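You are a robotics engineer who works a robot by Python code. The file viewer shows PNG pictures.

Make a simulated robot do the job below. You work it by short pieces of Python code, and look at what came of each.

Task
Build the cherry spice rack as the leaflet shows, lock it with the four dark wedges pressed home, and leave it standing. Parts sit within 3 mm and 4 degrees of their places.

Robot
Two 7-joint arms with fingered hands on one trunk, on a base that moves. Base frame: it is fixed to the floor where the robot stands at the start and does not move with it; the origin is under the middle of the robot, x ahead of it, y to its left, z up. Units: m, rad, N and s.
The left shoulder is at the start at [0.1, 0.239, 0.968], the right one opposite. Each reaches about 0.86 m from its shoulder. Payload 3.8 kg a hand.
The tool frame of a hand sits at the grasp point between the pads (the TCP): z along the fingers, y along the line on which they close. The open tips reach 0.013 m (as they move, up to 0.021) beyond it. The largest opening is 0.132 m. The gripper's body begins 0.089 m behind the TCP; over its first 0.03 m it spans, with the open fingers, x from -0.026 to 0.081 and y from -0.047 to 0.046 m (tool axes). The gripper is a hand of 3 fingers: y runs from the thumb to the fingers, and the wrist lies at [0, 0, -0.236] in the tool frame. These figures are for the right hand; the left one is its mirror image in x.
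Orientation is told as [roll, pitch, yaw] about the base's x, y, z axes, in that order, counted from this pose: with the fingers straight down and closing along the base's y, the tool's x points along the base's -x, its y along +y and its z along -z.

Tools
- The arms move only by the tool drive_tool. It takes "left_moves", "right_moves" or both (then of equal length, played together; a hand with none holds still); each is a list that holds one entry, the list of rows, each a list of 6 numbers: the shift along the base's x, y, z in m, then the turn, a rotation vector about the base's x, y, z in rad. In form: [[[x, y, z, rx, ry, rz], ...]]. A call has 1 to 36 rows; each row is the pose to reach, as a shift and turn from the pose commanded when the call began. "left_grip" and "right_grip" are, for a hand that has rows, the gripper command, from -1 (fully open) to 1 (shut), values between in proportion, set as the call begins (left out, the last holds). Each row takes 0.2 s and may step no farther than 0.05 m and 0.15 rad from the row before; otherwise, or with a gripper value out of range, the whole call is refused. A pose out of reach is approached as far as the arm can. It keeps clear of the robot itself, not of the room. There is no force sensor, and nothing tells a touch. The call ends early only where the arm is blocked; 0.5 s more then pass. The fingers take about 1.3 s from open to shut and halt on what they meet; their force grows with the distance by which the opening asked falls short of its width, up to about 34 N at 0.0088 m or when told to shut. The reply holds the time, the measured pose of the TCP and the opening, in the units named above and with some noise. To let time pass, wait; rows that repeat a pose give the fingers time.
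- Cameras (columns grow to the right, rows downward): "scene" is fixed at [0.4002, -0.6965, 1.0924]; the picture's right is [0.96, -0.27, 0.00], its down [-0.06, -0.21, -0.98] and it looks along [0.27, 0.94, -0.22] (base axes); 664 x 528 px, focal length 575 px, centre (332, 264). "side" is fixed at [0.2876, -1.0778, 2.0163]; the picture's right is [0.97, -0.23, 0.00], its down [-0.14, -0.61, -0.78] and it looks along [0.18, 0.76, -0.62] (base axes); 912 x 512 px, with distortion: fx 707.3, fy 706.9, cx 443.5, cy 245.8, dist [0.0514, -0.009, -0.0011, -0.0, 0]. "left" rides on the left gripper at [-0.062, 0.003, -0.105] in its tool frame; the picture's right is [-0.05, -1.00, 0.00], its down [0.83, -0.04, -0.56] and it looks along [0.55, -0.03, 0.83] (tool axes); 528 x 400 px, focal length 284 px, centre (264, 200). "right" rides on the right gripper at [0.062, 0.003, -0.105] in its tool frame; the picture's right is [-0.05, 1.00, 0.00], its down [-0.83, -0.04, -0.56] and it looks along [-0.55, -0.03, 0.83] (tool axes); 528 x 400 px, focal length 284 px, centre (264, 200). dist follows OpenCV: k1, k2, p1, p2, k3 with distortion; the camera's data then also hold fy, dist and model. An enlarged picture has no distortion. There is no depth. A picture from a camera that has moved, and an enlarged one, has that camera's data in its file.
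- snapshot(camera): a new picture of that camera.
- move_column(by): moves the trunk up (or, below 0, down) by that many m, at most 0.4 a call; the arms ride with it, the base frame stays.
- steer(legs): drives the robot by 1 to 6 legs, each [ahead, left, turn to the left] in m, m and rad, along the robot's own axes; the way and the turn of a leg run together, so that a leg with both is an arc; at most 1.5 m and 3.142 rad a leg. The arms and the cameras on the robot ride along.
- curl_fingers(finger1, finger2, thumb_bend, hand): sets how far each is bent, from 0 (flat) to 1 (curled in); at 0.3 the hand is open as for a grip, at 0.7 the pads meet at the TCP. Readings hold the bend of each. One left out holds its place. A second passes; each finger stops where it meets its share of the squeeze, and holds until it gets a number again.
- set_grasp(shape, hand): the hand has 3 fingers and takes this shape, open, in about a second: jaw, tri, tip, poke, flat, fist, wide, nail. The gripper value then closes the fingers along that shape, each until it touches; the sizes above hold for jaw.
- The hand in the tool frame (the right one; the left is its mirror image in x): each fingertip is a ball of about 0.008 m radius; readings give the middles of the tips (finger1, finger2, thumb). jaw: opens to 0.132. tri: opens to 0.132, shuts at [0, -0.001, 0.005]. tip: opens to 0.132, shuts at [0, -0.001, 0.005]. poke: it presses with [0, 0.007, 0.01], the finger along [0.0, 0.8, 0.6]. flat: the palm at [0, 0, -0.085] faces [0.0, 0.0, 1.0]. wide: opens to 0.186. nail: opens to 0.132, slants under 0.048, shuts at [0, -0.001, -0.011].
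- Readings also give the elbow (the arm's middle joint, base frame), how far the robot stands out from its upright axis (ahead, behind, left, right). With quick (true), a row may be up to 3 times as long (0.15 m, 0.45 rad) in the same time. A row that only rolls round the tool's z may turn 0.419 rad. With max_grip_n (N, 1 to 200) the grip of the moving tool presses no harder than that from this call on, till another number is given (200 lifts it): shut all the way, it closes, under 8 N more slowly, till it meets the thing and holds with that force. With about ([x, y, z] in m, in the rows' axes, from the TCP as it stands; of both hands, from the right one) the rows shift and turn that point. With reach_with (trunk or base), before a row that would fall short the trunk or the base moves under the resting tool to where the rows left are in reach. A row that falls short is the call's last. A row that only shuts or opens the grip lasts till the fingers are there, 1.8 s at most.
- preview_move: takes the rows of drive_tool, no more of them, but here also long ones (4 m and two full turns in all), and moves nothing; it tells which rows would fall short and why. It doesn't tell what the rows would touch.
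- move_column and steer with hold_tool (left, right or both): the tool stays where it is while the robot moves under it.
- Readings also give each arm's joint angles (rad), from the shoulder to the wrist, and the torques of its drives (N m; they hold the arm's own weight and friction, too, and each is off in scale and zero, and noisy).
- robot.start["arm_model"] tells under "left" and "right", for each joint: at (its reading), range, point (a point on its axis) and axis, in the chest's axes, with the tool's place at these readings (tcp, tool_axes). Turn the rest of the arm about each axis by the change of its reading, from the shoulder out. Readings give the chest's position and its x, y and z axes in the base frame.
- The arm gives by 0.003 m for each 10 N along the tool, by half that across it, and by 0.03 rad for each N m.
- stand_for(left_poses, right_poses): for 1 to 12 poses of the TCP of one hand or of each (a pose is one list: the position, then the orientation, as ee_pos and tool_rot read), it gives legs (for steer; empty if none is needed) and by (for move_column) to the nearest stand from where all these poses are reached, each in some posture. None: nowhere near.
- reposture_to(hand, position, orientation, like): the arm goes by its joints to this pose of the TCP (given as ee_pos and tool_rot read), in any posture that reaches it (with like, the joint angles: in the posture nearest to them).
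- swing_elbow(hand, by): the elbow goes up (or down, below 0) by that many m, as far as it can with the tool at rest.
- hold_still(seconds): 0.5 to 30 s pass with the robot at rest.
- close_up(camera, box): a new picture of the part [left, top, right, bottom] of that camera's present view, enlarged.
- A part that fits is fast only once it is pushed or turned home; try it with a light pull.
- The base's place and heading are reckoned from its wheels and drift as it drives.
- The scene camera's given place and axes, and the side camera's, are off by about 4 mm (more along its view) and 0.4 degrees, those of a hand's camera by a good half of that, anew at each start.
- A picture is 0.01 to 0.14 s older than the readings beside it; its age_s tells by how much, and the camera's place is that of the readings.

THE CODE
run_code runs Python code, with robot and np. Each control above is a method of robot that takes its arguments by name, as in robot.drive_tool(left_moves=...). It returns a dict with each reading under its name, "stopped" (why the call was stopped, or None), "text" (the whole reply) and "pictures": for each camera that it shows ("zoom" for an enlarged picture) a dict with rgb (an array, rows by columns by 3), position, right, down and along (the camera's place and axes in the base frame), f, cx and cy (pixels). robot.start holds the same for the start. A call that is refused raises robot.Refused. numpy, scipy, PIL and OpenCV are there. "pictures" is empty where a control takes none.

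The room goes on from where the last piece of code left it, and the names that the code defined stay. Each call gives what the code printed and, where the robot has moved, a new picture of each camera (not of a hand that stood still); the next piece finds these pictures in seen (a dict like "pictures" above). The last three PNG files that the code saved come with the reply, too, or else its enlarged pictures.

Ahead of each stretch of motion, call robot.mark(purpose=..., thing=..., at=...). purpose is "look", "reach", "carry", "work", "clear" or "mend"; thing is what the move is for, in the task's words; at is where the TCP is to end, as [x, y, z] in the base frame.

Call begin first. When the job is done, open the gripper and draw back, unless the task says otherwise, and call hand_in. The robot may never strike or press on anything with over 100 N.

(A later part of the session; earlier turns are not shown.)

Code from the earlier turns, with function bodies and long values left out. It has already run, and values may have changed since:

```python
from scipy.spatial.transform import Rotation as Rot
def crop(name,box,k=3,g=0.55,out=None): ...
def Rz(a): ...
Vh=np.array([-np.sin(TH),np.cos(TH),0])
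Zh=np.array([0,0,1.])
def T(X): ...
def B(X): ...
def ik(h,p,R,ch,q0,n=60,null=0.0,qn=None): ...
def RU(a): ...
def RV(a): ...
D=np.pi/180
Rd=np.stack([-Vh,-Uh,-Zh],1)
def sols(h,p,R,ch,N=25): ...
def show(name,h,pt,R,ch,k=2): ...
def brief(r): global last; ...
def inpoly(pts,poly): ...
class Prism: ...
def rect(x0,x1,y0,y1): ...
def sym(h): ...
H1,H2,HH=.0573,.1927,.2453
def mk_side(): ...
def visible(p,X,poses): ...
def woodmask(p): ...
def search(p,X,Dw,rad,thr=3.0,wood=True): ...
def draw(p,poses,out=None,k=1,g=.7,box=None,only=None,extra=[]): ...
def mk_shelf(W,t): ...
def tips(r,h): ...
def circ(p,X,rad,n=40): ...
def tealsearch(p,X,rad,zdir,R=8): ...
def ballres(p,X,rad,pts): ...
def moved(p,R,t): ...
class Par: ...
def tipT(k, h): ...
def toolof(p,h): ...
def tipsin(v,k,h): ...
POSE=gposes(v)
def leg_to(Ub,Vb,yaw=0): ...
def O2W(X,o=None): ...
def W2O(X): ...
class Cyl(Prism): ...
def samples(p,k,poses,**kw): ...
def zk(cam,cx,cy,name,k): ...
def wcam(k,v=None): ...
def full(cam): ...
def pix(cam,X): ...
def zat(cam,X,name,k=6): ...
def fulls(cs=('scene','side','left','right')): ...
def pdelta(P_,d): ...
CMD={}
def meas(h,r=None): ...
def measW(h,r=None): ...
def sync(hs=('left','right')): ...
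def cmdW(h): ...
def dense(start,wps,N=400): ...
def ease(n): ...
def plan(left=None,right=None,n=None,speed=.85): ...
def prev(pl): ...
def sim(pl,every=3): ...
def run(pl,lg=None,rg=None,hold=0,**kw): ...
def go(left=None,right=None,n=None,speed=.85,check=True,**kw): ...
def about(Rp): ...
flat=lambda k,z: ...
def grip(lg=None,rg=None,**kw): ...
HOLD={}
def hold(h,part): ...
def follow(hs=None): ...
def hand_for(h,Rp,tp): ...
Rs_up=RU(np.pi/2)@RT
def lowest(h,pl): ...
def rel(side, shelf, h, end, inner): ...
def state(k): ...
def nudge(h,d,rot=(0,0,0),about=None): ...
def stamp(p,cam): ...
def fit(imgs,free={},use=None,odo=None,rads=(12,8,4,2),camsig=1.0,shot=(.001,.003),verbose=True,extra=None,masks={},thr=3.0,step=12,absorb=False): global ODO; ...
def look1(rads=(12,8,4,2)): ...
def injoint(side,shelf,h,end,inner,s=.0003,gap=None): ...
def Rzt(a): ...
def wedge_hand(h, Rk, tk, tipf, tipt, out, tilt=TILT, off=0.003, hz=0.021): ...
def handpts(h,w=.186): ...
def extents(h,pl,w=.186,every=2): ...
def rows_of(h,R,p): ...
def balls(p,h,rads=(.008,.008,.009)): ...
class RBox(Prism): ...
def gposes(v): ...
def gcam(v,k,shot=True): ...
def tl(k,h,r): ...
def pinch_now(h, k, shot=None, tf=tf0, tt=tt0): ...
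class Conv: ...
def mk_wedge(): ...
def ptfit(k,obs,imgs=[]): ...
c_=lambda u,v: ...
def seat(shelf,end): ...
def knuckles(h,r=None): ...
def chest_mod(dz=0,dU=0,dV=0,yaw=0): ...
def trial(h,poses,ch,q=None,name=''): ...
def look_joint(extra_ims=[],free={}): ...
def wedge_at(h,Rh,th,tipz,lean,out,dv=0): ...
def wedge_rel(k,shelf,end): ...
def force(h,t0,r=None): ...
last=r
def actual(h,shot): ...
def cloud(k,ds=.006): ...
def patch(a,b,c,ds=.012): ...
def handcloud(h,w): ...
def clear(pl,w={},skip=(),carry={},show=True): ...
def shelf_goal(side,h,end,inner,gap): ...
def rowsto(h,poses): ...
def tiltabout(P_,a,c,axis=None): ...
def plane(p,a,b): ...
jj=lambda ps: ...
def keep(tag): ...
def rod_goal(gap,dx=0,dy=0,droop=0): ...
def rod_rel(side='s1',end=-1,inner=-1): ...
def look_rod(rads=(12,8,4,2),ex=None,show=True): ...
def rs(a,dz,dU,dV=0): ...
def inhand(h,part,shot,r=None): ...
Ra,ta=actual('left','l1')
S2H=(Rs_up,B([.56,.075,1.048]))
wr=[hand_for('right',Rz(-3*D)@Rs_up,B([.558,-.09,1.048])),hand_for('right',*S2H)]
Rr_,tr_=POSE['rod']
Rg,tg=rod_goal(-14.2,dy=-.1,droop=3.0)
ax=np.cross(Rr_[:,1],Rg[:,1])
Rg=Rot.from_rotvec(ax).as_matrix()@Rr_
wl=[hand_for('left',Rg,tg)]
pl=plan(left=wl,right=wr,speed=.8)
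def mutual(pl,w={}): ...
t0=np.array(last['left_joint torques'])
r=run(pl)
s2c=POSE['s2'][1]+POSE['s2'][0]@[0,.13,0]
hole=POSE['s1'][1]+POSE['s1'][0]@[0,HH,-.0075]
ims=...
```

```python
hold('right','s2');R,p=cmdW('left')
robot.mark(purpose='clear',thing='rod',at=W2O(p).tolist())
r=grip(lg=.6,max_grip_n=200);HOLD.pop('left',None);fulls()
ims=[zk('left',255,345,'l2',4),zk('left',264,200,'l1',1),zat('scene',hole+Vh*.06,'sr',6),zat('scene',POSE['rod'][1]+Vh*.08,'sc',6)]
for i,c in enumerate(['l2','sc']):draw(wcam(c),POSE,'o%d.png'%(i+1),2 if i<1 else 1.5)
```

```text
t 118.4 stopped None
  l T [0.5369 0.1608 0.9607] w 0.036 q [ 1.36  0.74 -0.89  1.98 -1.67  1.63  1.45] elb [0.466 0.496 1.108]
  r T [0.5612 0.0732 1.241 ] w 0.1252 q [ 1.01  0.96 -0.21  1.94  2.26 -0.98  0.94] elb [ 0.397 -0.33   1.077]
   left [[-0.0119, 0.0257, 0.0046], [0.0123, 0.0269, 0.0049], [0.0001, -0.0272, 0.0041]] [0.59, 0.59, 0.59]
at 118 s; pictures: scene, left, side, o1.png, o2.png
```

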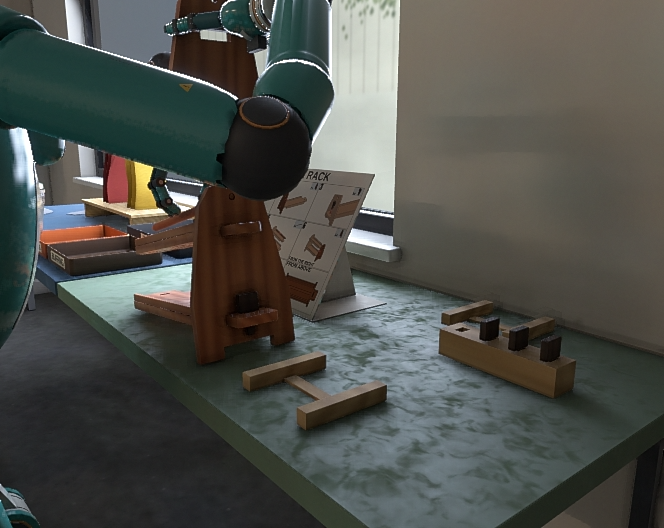

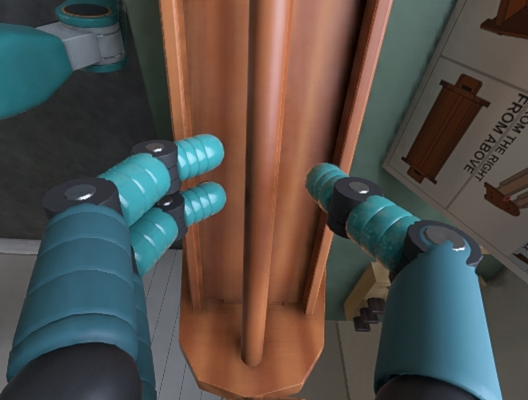

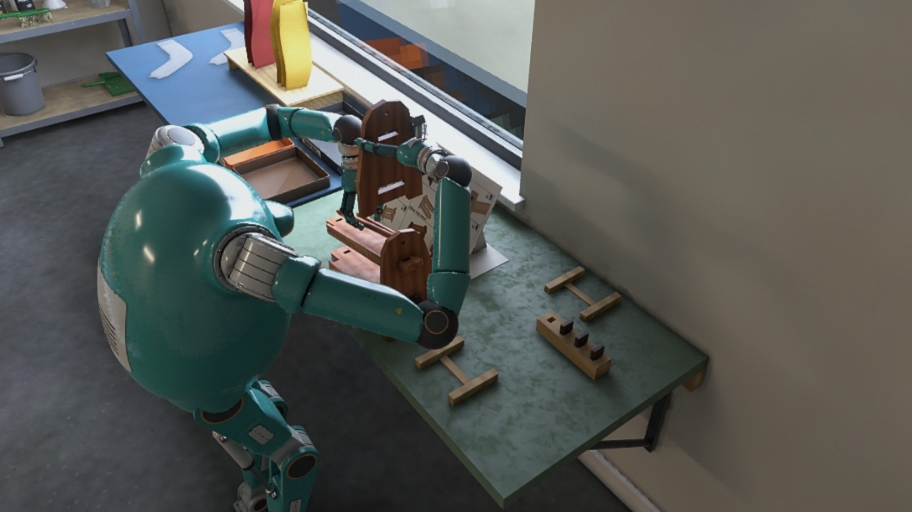

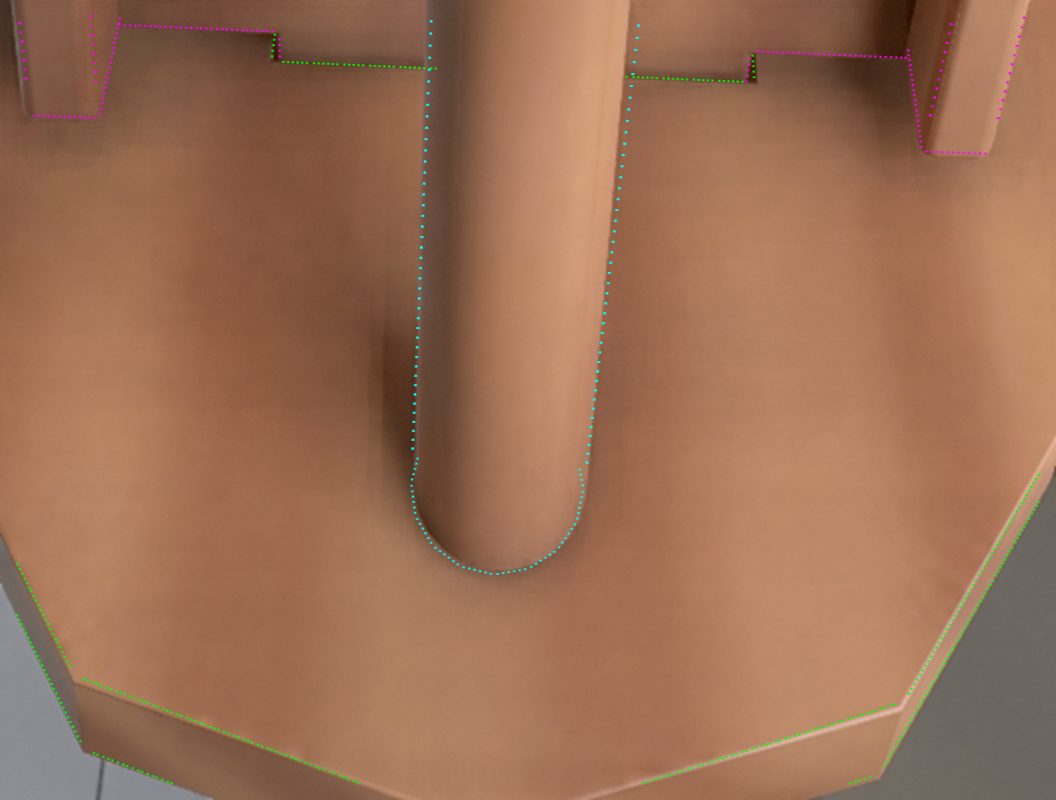

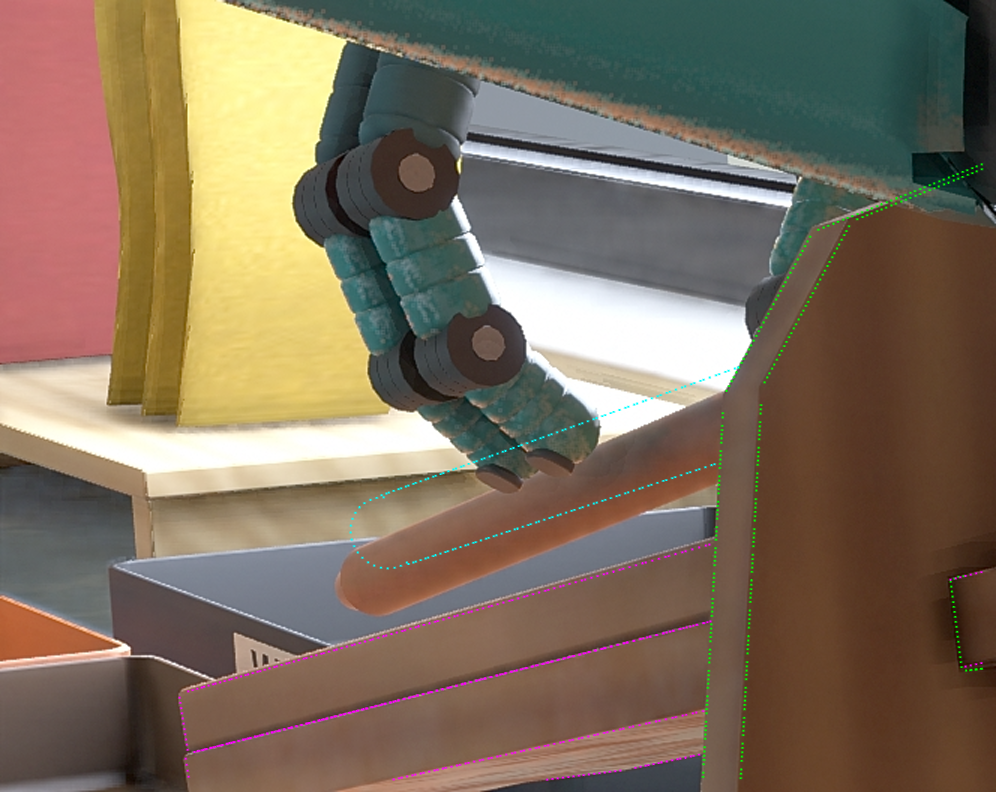

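```python
POSE['rod']=tiltabout(POSE['rod'],-1.9,hole)
fit(ims,{'rod':(.002,.02)},use=['rod','s1'],rads=(10,6,3,2));rod_rel()
RL=RU(-78*D)@Rd
Rs2,ts2=POSE['s2'];RLg=Rs2@Rs_up.T@RL;pLg=ts2+Rs2@[0,.108,.0015]-RLg@[0,-.0005,-.004]
R,p=cmdW('left');print(T(pLg))
wl=[(RU(-8*D)@R,p+Zh*.04+Vh*.012),(RU(-52*D)@Rd,B([.555,.175,1.10])),(RLg,pLg+Vh*.04+Zh*.003),(RLg,pLg)]
pl=plan(left=wl,speed=.95);assert prev(pl);clear(pl,{'left':.186});mutual(pl,{'left':.186,'right':.125});sim(pl,4)
```

```text
rod moved [-1.54  0.44 -0.46] [-0.14  0.19  0.66] sd [0.2 0.5 0.1] [0.06 1.1  0.33]
  in/found/all l2:rod 28/33/34 l2:s1 55/66/66 l1:rod 24/24/24 l1:s1 25/29/32 sr:rod 15/18/18 sr:s1 59/80/123 sc:rod 21/25/25 sc:s1 38/45/68
  cam {'left[': [-0.7, 0.7, -0.3, -1.4, -0.4, 0.4], 'scene': [0.2, 0.1, 0.1, -0.2, 0.2, -0.0]}
  peg tip vs hole: across 0.29 up 0.79 gap -14.07 mm; axis across -0.88 up -5.08 deg
[0.559  0.0704 1.1546]
11 rows: every row is in reach
   l hand 68 90 114 136 155 171 188 186 174 157 148
   l arm 214 236 256 270 277 273 260 246 226 213 206
   end q [ 1.12  0.8  -0.54  1.98 -1.25  0.81  1.08] elb [0.43 0.54 1.06] err 0.0000
   hand to hand [63, 82, 79, 81, 82, 82, 72, 55, 34, 11, 5]
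   l 0 [ 1.37  0.8  -0.88  2.   -1.62  1.58  1.44] elb [0.46 0.51 1.12] err 0.0000
   l 4 [ 1.22  1.05 -0.59  2.02 -1.27  1.25  1.18] elb [0.41 0.58 1.13] err 0.0000
   l 8 [ 1.05  0.89 -0.44  2.   -1.15  0.9   1.02] elb [0.41 0.56 1.06] err 0.0000
   l 10 [ 1.12  0.8  -0.54  1.98 -1.25  0.81  1.08] elb [0.43 0.54 1.06] err 0.0000
at 118 s; pictures: scene, side
```

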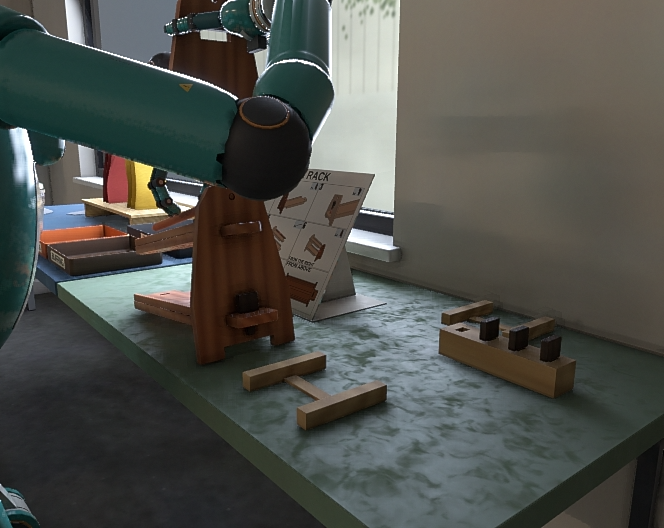

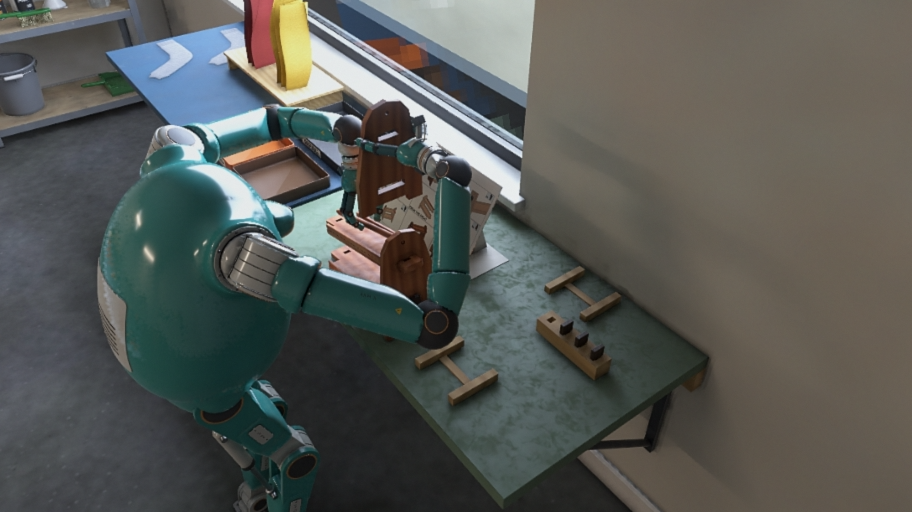

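```python
robot.mark(purpose='reach',thing='second side (handover to the left hand)',at=W2O(pLg).tolist())
r=run(pl,lg=-1);fulls();print(r['left_fingertips'])
ims=[zk('right',264,200,'r1',1),zk('left',264,200,'l1',1),zat('side',s2c,'s2d',4),zat('scene',hole+Vh*.06,'sr',6),zat('scene',POSE['rod'][1]+Vh*.08,'sc',6)]
fit(ims,{'s2':(.001,.005),'rod':(.002,.02)},use=['s2','rod','s1'],rads=(12,8,4,2));inhand('left','s2','l1');rod_rel()
for i,c in enumerate(['l1','sc','s2d']):draw(wcam(c,fit.v),POSE,'o%d.png'%(i+1),2 if i<1 else 1.5)
```

```text
t 121.1 stopped None
  l T [0.559  0.0741 1.1548] w 0.1854 q [ 1.03  0.66 -0.39  1.98 -1.38  0.98  1.14] elb [0.424 0.506 1.024]
  r T [0.5612 0.0734 1.2408] w 0.1252 q [ 1.    0.96 -0.21  1.94  2.26 -0.98  0.94] elb [ 0.398 -0.33   1.075]
   left lag mm [ 0.4 -0.5  0.3] deg [-0.06 -0.09 -0.11]
[[-0.0117, 0.1009, -0.0121], [0.0118, 0.1022, -0.013], [0.0, -0.1015, -0.0155]]
  s2 moved [ 1.19 -1.41 -0.98] [-0.03 -0.01  0.22] sd [0.5 0.5 0.5] [0.07 0.07 0.11]
  rod moved [-1.67 -0.25 -1.98] [-0.97  0.36  1.26] sd [1.1 1.4 0.6] [0.17 1.1  0.57]
  in/found/all r1:s2 116/120/134 l1:s2 96/98/112 s2d:s2 136/139/182 s2d:rod 7/7/7 sr:rod 17/17/17 sr:s1 58/77/122 sc:rod 24/25/25 sc:s1 43/49/66
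  cam {'right': [-0.2, -0.1, -0.4, -0.1, -0.2, 0.5], 'left[': [-0.8, 2.1, -1.8, 1.2, 2.1, -3.1], 'side': [0.1, 0.1, -0.0, -0.1, 0.4, -0.0], 'scene': [0.3, 0.1, -0.0, -0.1, 0.1, 0.0]}
  tips in s2 [array([-102.5,  100.6,  -11. ]), array([-103.8,  123.8,   -7. ]), array([ 99.9, 112.6, -11.4])] hand z in part [-0.002 -0.206  0.979] hand x [0.    0.979 0.206]
  peg tip vs hole: across 2.40 up 1.58 gap -13.57 mm; axis across -2.20 up -6.04 deg
at 121 s; pictures: scene, left, side, o1.png, o2.png, o3.png
```

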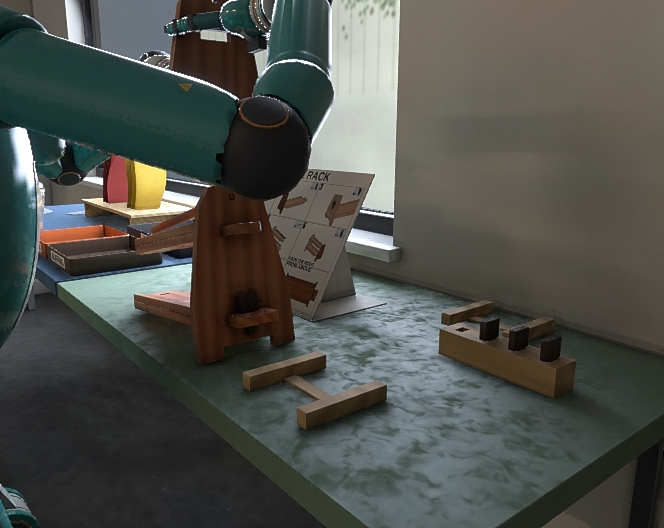

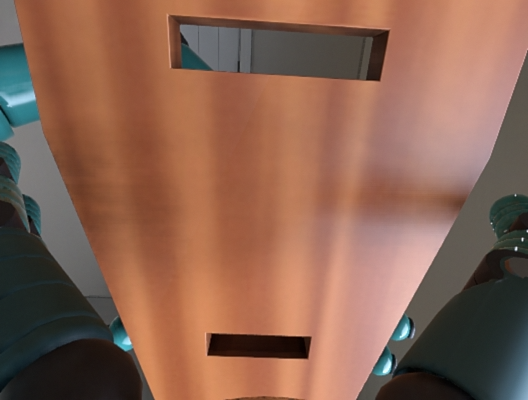

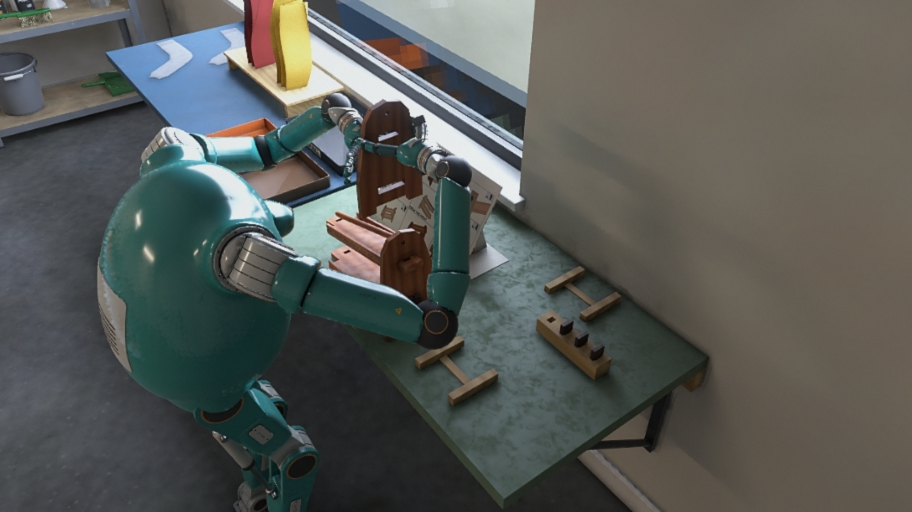

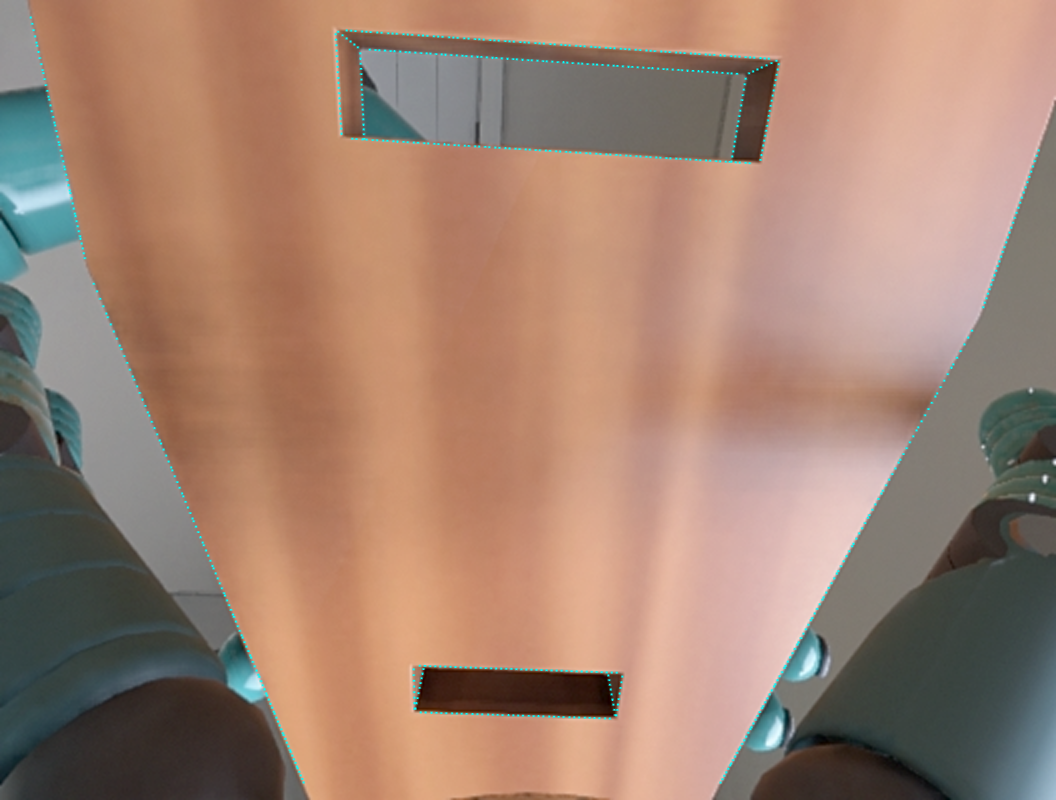

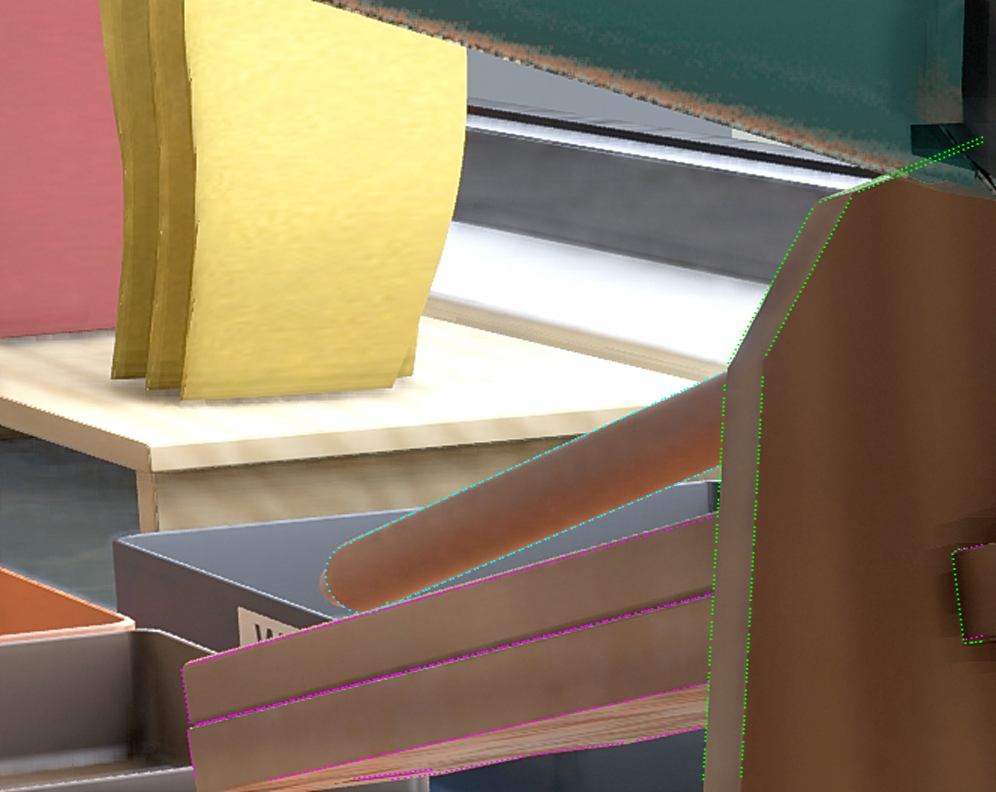

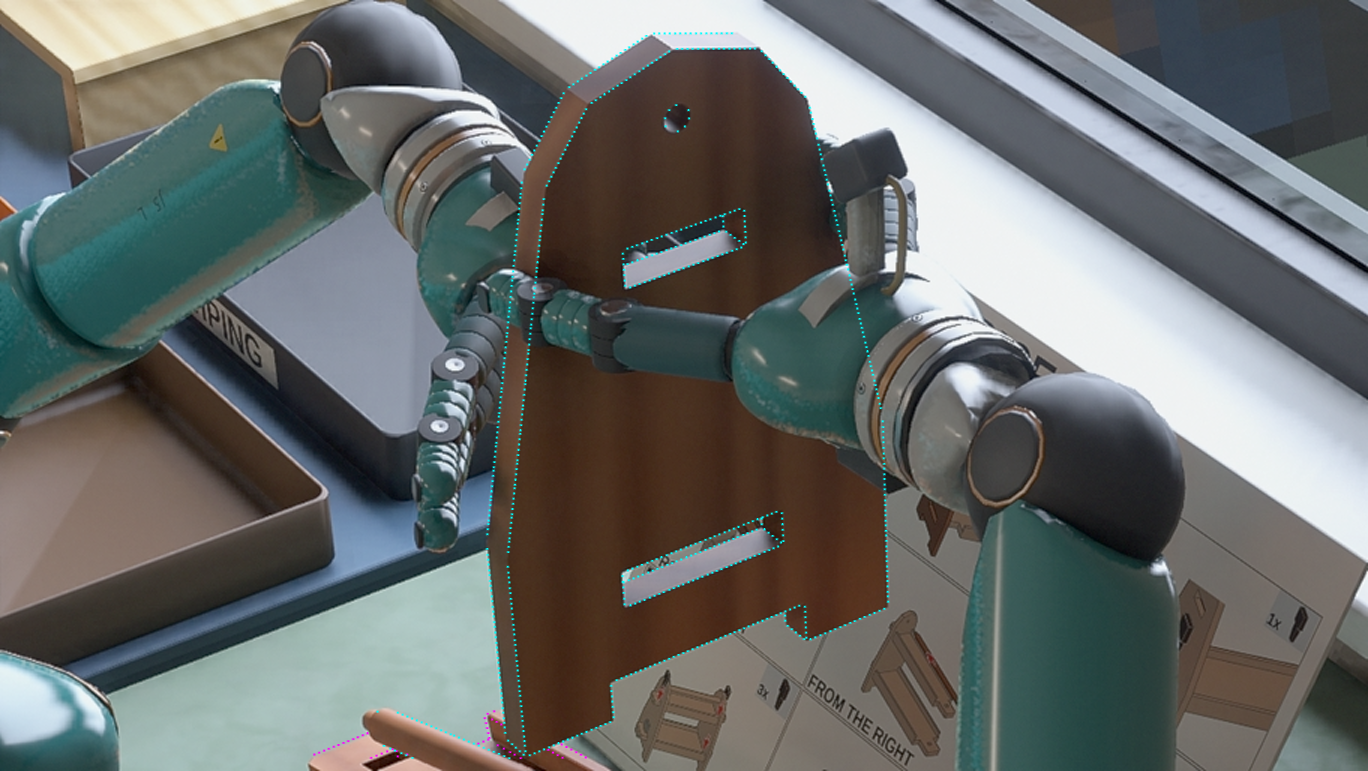

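```python
r=run(rowsto('left',[nudge('left',[1.2,-2.8,-2.5])]),lg=-.9)
r=grip(lg=1);fulls()
ims=[zk('right',264,200,'r1',1),zk('left',264,200,'l1',1),zat('side',s2c,'s2d',4),zat('scene',hole+Vh*.06,'sr',6),zat('scene',POSE['rod'][1]+Vh*.08,'sc',6),zat('side',POSE['rod'][1]+Vh*.08,'dr',6)]
def rodin(ps):
    Rs,ts=ps['s1'];Rr,tr=ps['rod'];e=Rs.T@(tr+Rr@[0,-.1565,0]-ts);return [e[0]/.0004,(e[1]-HH)/.0004]
fit(ims,{'s2':(.002,.01),'rod':(.003,.03)},use=['s2','rod','s1'],rads=(14,8,4,2),extra=rodin);inhand('left','s2','l1');rod_rel()
for i,c in enumerate(['l1','sr','dr']):draw(wcam(c,fit.v),POSE,'o%d.png'%(i+1),2 if i<1 else 1.5)
```

```text
t 121.7 stopped None
  l T [0.5601 0.0733 1.1527] w 0.178 q [ 1.03  0.65 -0.39  1.97 -1.39  0.97  1.13] elb [0.423 0.504 1.024]
  r T [0.5612 0.0732 1.241 ] w 0.1252 q [ 1.    0.96 -0.21  1.94  2.26 -0.98  0.94] elb [ 0.398 -0.33   1.075]
   left lag mm [0.2 1.5 0.7] deg [-0.17 -0.11  0.  ]
t 122.4 stopped None
  l T [0.5604 0.0737 1.1528] w 0.1676 q [ 1.03  0.65 -0.39  1.97 -1.39  0.97  1.13] elb [0.424 0.501 1.022]
  r T [0.5611 0.0731 1.241 ] w 0.1252 q [ 1.    0.96 -0.21  1.94  2.26 -0.98  0.94] elb [ 0.398 -0.33   1.075]
   left [[-0.0121, 0.0942, -0.0088], [0.0123, 0.0889, -0.005], [-0.0003, -0.0905, -0.0065]] [0.09, 0.16, 0.04]
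  s2 moved [-0.84 -0.96  0.68] [-0.39  0.05  0.13] sd [0.3 0.4 0.4] [0.06 0.05 0.08]
  rod moved [-0.67  0.95 -0.5 ] [ 0.15 -0.13 -0.43] sd [0.2 0.6 0.2] [0.08 1.64 0.51]
  in/found/all r1:s2 113/121/134 l1:s2 93/94/113 s2d:s2 134/138/184 s2d:rod 7/7/7 sr:rod 14/16/16 sr:s1 59/76/122 sc:rod 25/25/25 sc:s1 43/50/66 dr:s2 106/107/128 dr:rod 29/30/31 dr:s1 46/51/55
  cam {'right': [-0.5, -0.9, -0.2, 1.3, -1.0, 0.6], 'left[': [-0.0, 0.2, -1.1, -0.4, 0.8, 0.5], 'side': [0.1, -0.0, -0.0, 0.1, 0.2, 0.1], 'scene': [0.3, 0.1, -0.0, -0.1, 0.2, 0.0]}
  tips in s2 [array([-94.2,  96.3,  -5.9]), array([-89. , 119.4,   2.9]), array([ 90.5, 108. ,  -0.5])] hand z in part [-0.003 -0.211  0.978] hand x [-0.004  0.978  0.211]
  peg tip vs hole: across 0.45 up 0.85 gap -12.62 mm; axis across -1.75 up -5.90 deg
at 122 s; pictures: scene, left, side, o1.png, o2.png, o3.png
```

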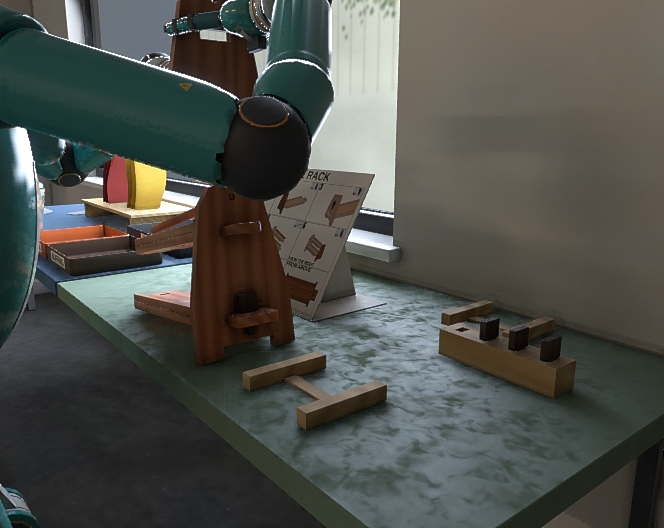

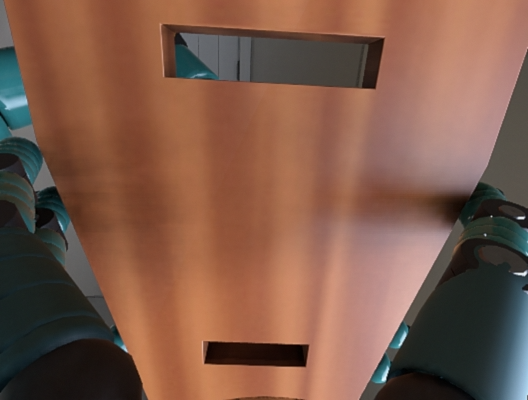

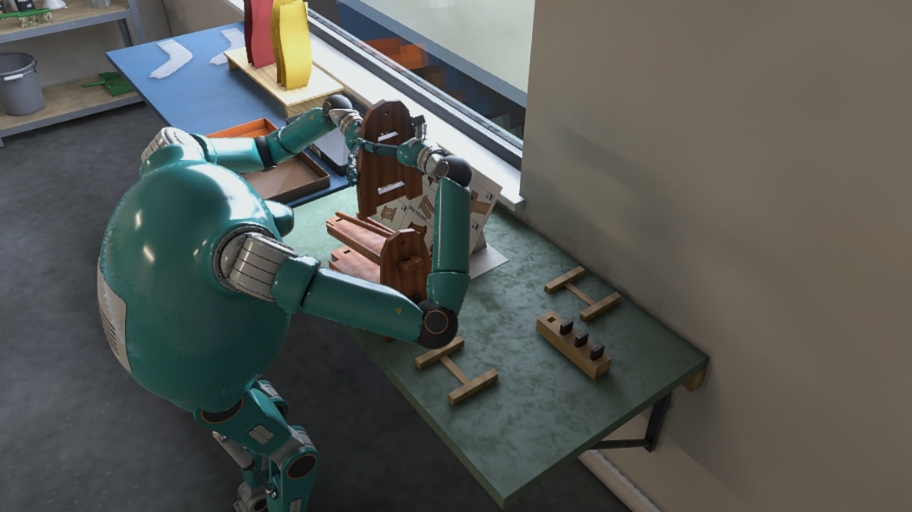

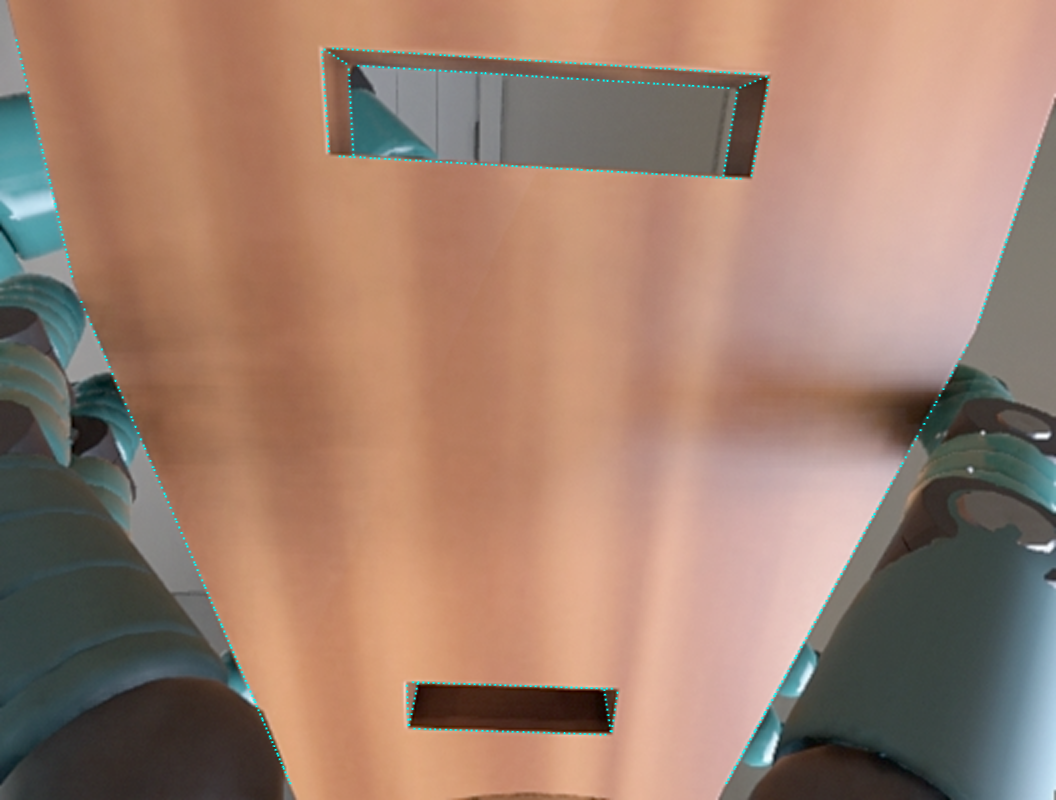

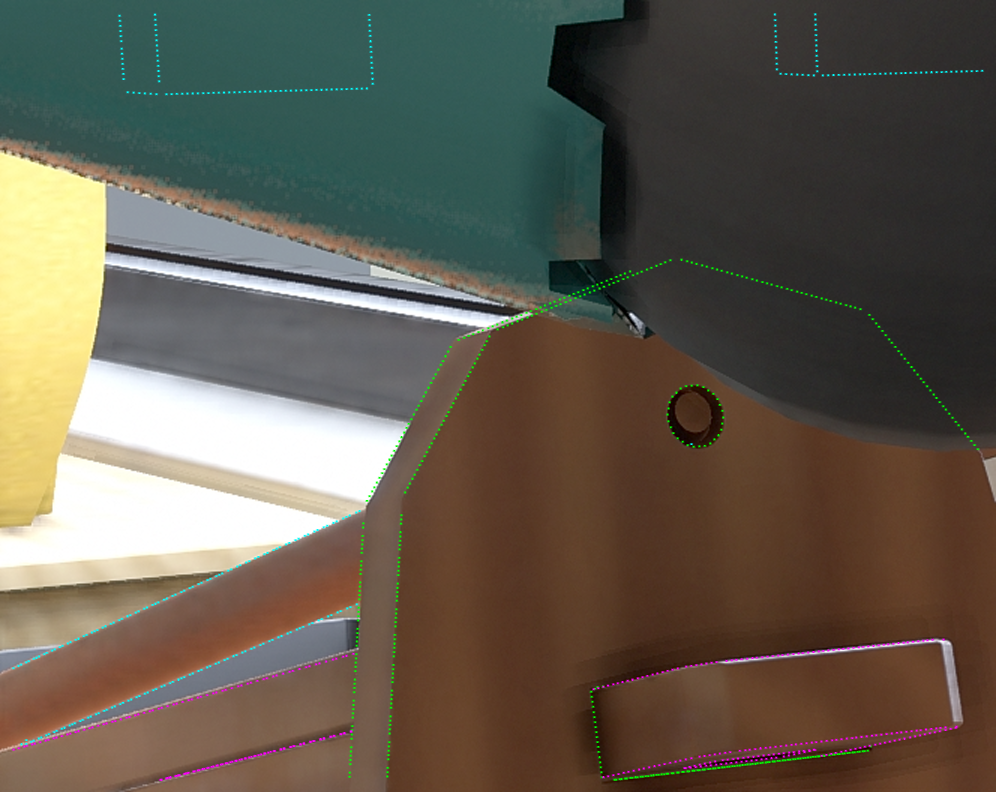

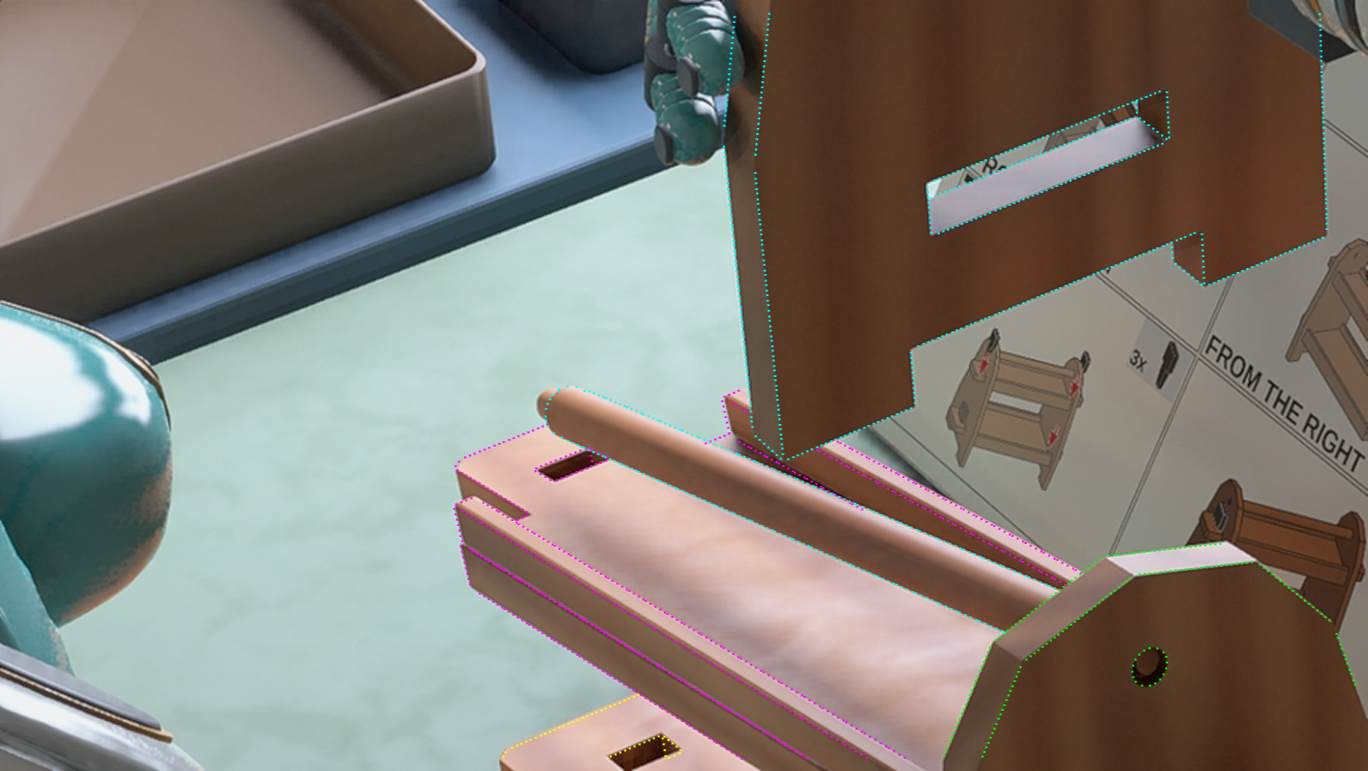

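```python
r=grip(lg=1);fulls(('left',));zk('left',264,200,'l1',1)
fit(['l1'],{},use=['s2'],rads=(6,3,2),shot=(.002,.006));inhand('left','s2','l1')
crop('l1',(0,0,528,400),2,.7,'o1.png')
```

```text
t 123.1 stopped None
  l T [0.5595 0.0729 1.1522] w 0.1614 q [ 1.03  0.65 -0.39  1.97 -1.39  0.97  1.13] elb [0.426 0.504 1.023]
  r T [0.561  0.0731 1.2406] w 0.1252 q [ 1.    0.96 -0.21  1.94  2.26 -0.98  0.95] elb [ 0.395 -0.327  1.078]
   left [[-0.0122, 0.0912, -0.0046], [0.0121, 0.0866, -0.0038], [-0.0006, -0.0876, -0.0042]] [0.14, 0.18, 0.07]
  in/found/all l1:s2 102/103/123
  cam {'left[': [0.7, 4.1, -2.9, 21.0, 0.8, 4.1]}
  tips in s2 [array([-90.2,  95.9,  -4.5]), array([-85.7, 119.4,   1.9]), array([ 88.5, 108.3,  -0.9])] hand z in part [-0.001 -0.232  0.973] hand x [-0.007  0.973  0.232]
at 123 s; pictures: scene, left, side, o1.png
```

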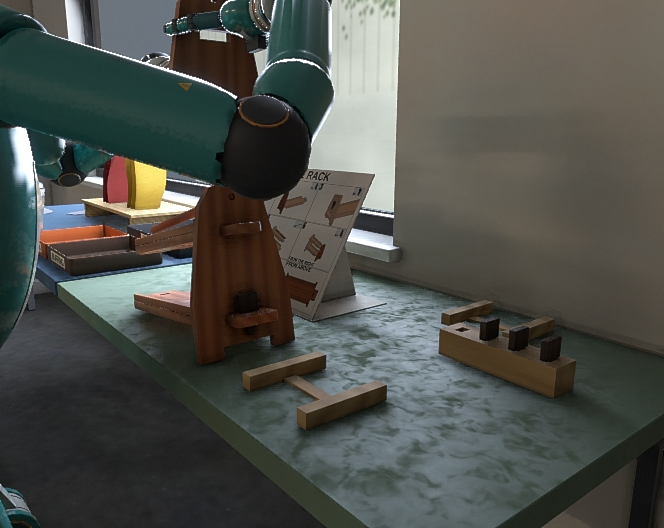

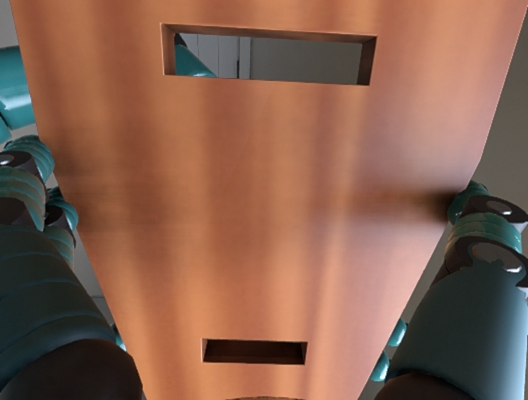

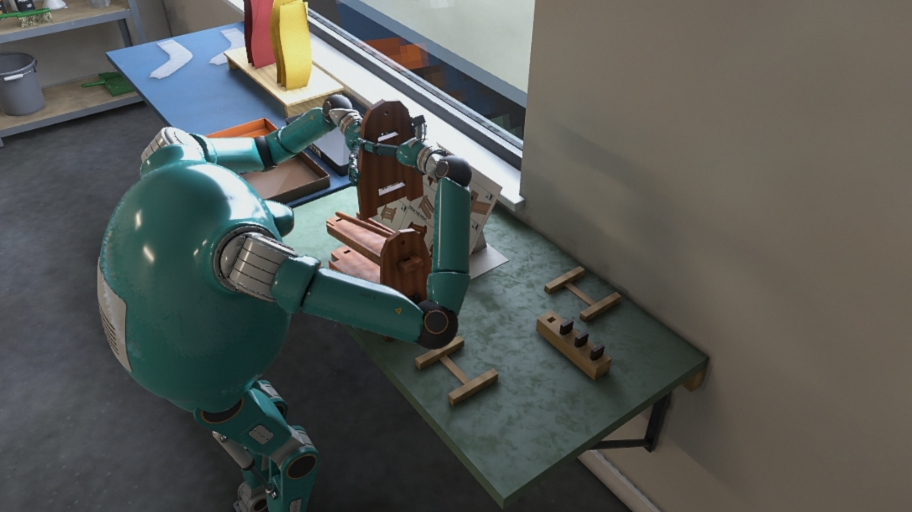

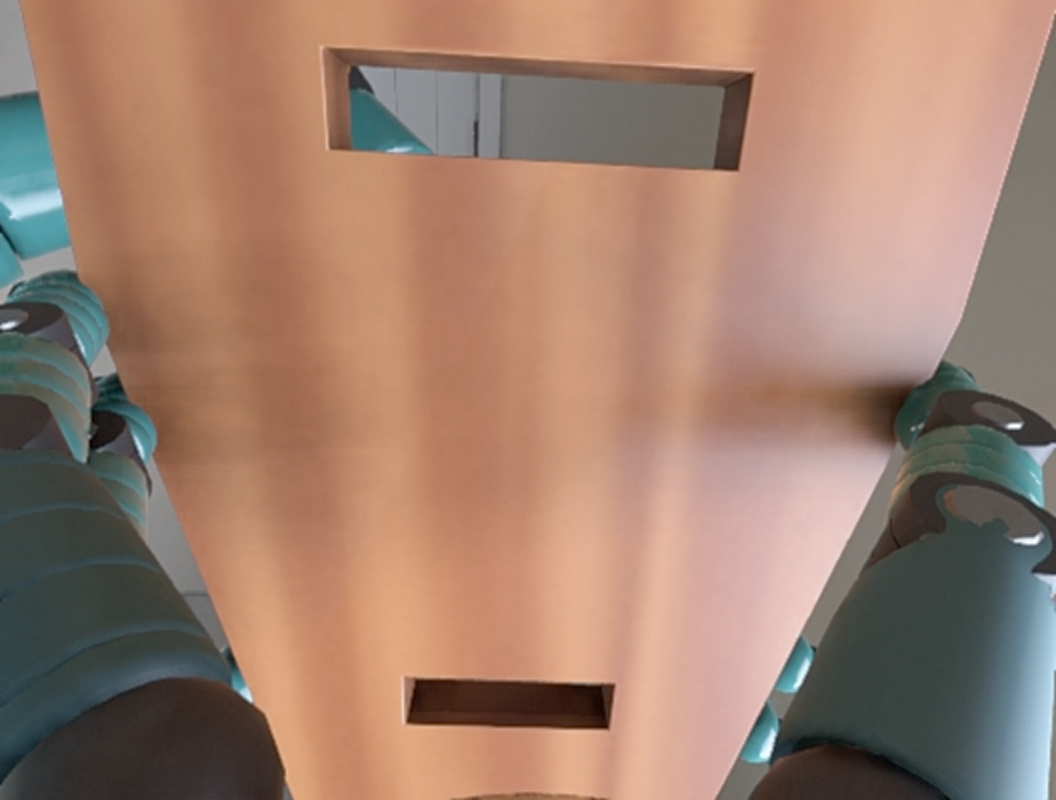

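```python
robot.mark(purpose='clear',thing='second side (right hand lets go)',at=CMD['right'][1].tolist())
r=grip(rg=-.62);HOLD.pop('right',None);fulls();print(r['left_fingertips'],r['left_grip_width'])
ims=[zk('right',264,200,'r1',1),zk('left',264,200,'l1',1),zat('side',s2c,'s2d',4),zat('scene',hole+Vh*.06,'sr',6),zat('scene',POSE['rod'][1]+Vh*.08,'sc',6),zat('side',POSE['rod'][1]+Vh*.08,'dr',6)]
fit(ims,{'s2':(.003,.03),'rod':(.003,.03),'n':(.001,.003)},use=['s2','rod','s1','n'],rads=(16,10,6,3,2),extra=lambda ps:rodin(ps)+injoint('s1','n',H2,-1,-1)(ps));inhand('left','s2','l1');rod_rel();state('s2');rel('s1','n',H2,-1,-1)
hold('left','s2')
for i,c in enumerate(['l1','sc']):draw(wcam(c,fit.v),POSE,'o%d.png'%(i+1),2 if i<1 else 1.5)
```

```text
t 124.6 stopped None
  l T [0.5597 0.0729 1.1538] w 0.1585 q [ 1.03  0.65 -0.39  1.97 -1.39  0.97  1.13] elb [0.424 0.502 1.022]
  r T [0.5611 0.0734 1.2409] w 0.1501 q [ 1.    0.96 -0.21  1.94  2.25 -0.97  0.94] elb [ 0.399 -0.329  1.076]
   right [[0.0121, 0.0825, 0.0001], [-0.0119, 0.0832, -0.0001], [0.0, -0.0845, -0.0016]] [0.22, 0.22, 0.2]
[[-0.0121, 0.0921, -0.0055], [0.0121, 0.0866, -0.0038], [0.0002, -0.0875, -0.0035]] 0.1585
  s2 moved [-1.87 -5.19 -1.52] [-0.95  0.21 -0.39] sd [0.3 0.4 0.4] [0.06 0.05 0.08]
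  rod moved [-0.05  0.06 -0.03] [-0.01 -0.   -0.01] sd [0.2 0.6 0.2] [0.08 1.64 0.51]
  n moved [-0.02 -0.15 -0.08] [-0.04 -0.   -0.03] sd [0.2 0.4 0.2] [0.03 0.07 0.06]
  in/found/all r1:s2 113/121/134 l1:s2 107/107/123 s2d:s2 137/140/182 s2d:rod 6/7/7 s2d:n 7/7/7 sr:rod 13/16/16 sr:s1 60/76/122 sr:n 47/55/66 sc:rod 20/25/25 sc:s1 44/50/64 sc:n 55/59/60 dr:s2 100/103/130 dr:rod 29/29/31 dr:s1 47/50/54 dr:n 45/46/46
  cam {'right': [-0.5, -0.7, 0.4, 0.4, -0.8, 0.3], 'left[': [0.2, 1.0, -0.8, -0.9, 1.7, -0.1], 'side': [0.2, -0.0, -0.1, 0.0, 0.1, -0.0], 'scene': [0.1, 0.1, 0.1, -0.1, 0.3, 0.1]}
  tips in s2 [array([-90.9,  96.5,  -5.3]), array([-85.6, 119.7,   1.9]), array([ 88.6, 109.4,  -0.9])] hand z in part [ 0.004 -0.227  0.974] hand x [-0.007  0.974  0.227]
  peg tip vs hole: across 0.36 up 0.86 gap -12.56 mm; axis across -1.74 up -5.91 deg
   s2 [0.5582 0.0675 1.0455] [-1.76  0.16 -0.12]
  tenon end vs slot: across 0.15  up 2.03  gap -51.58 mm; turn about U,V,Z [-2.74  0.    0.26]
at 125 s; pictures: scene, right, side, o1.png, o2.png
```

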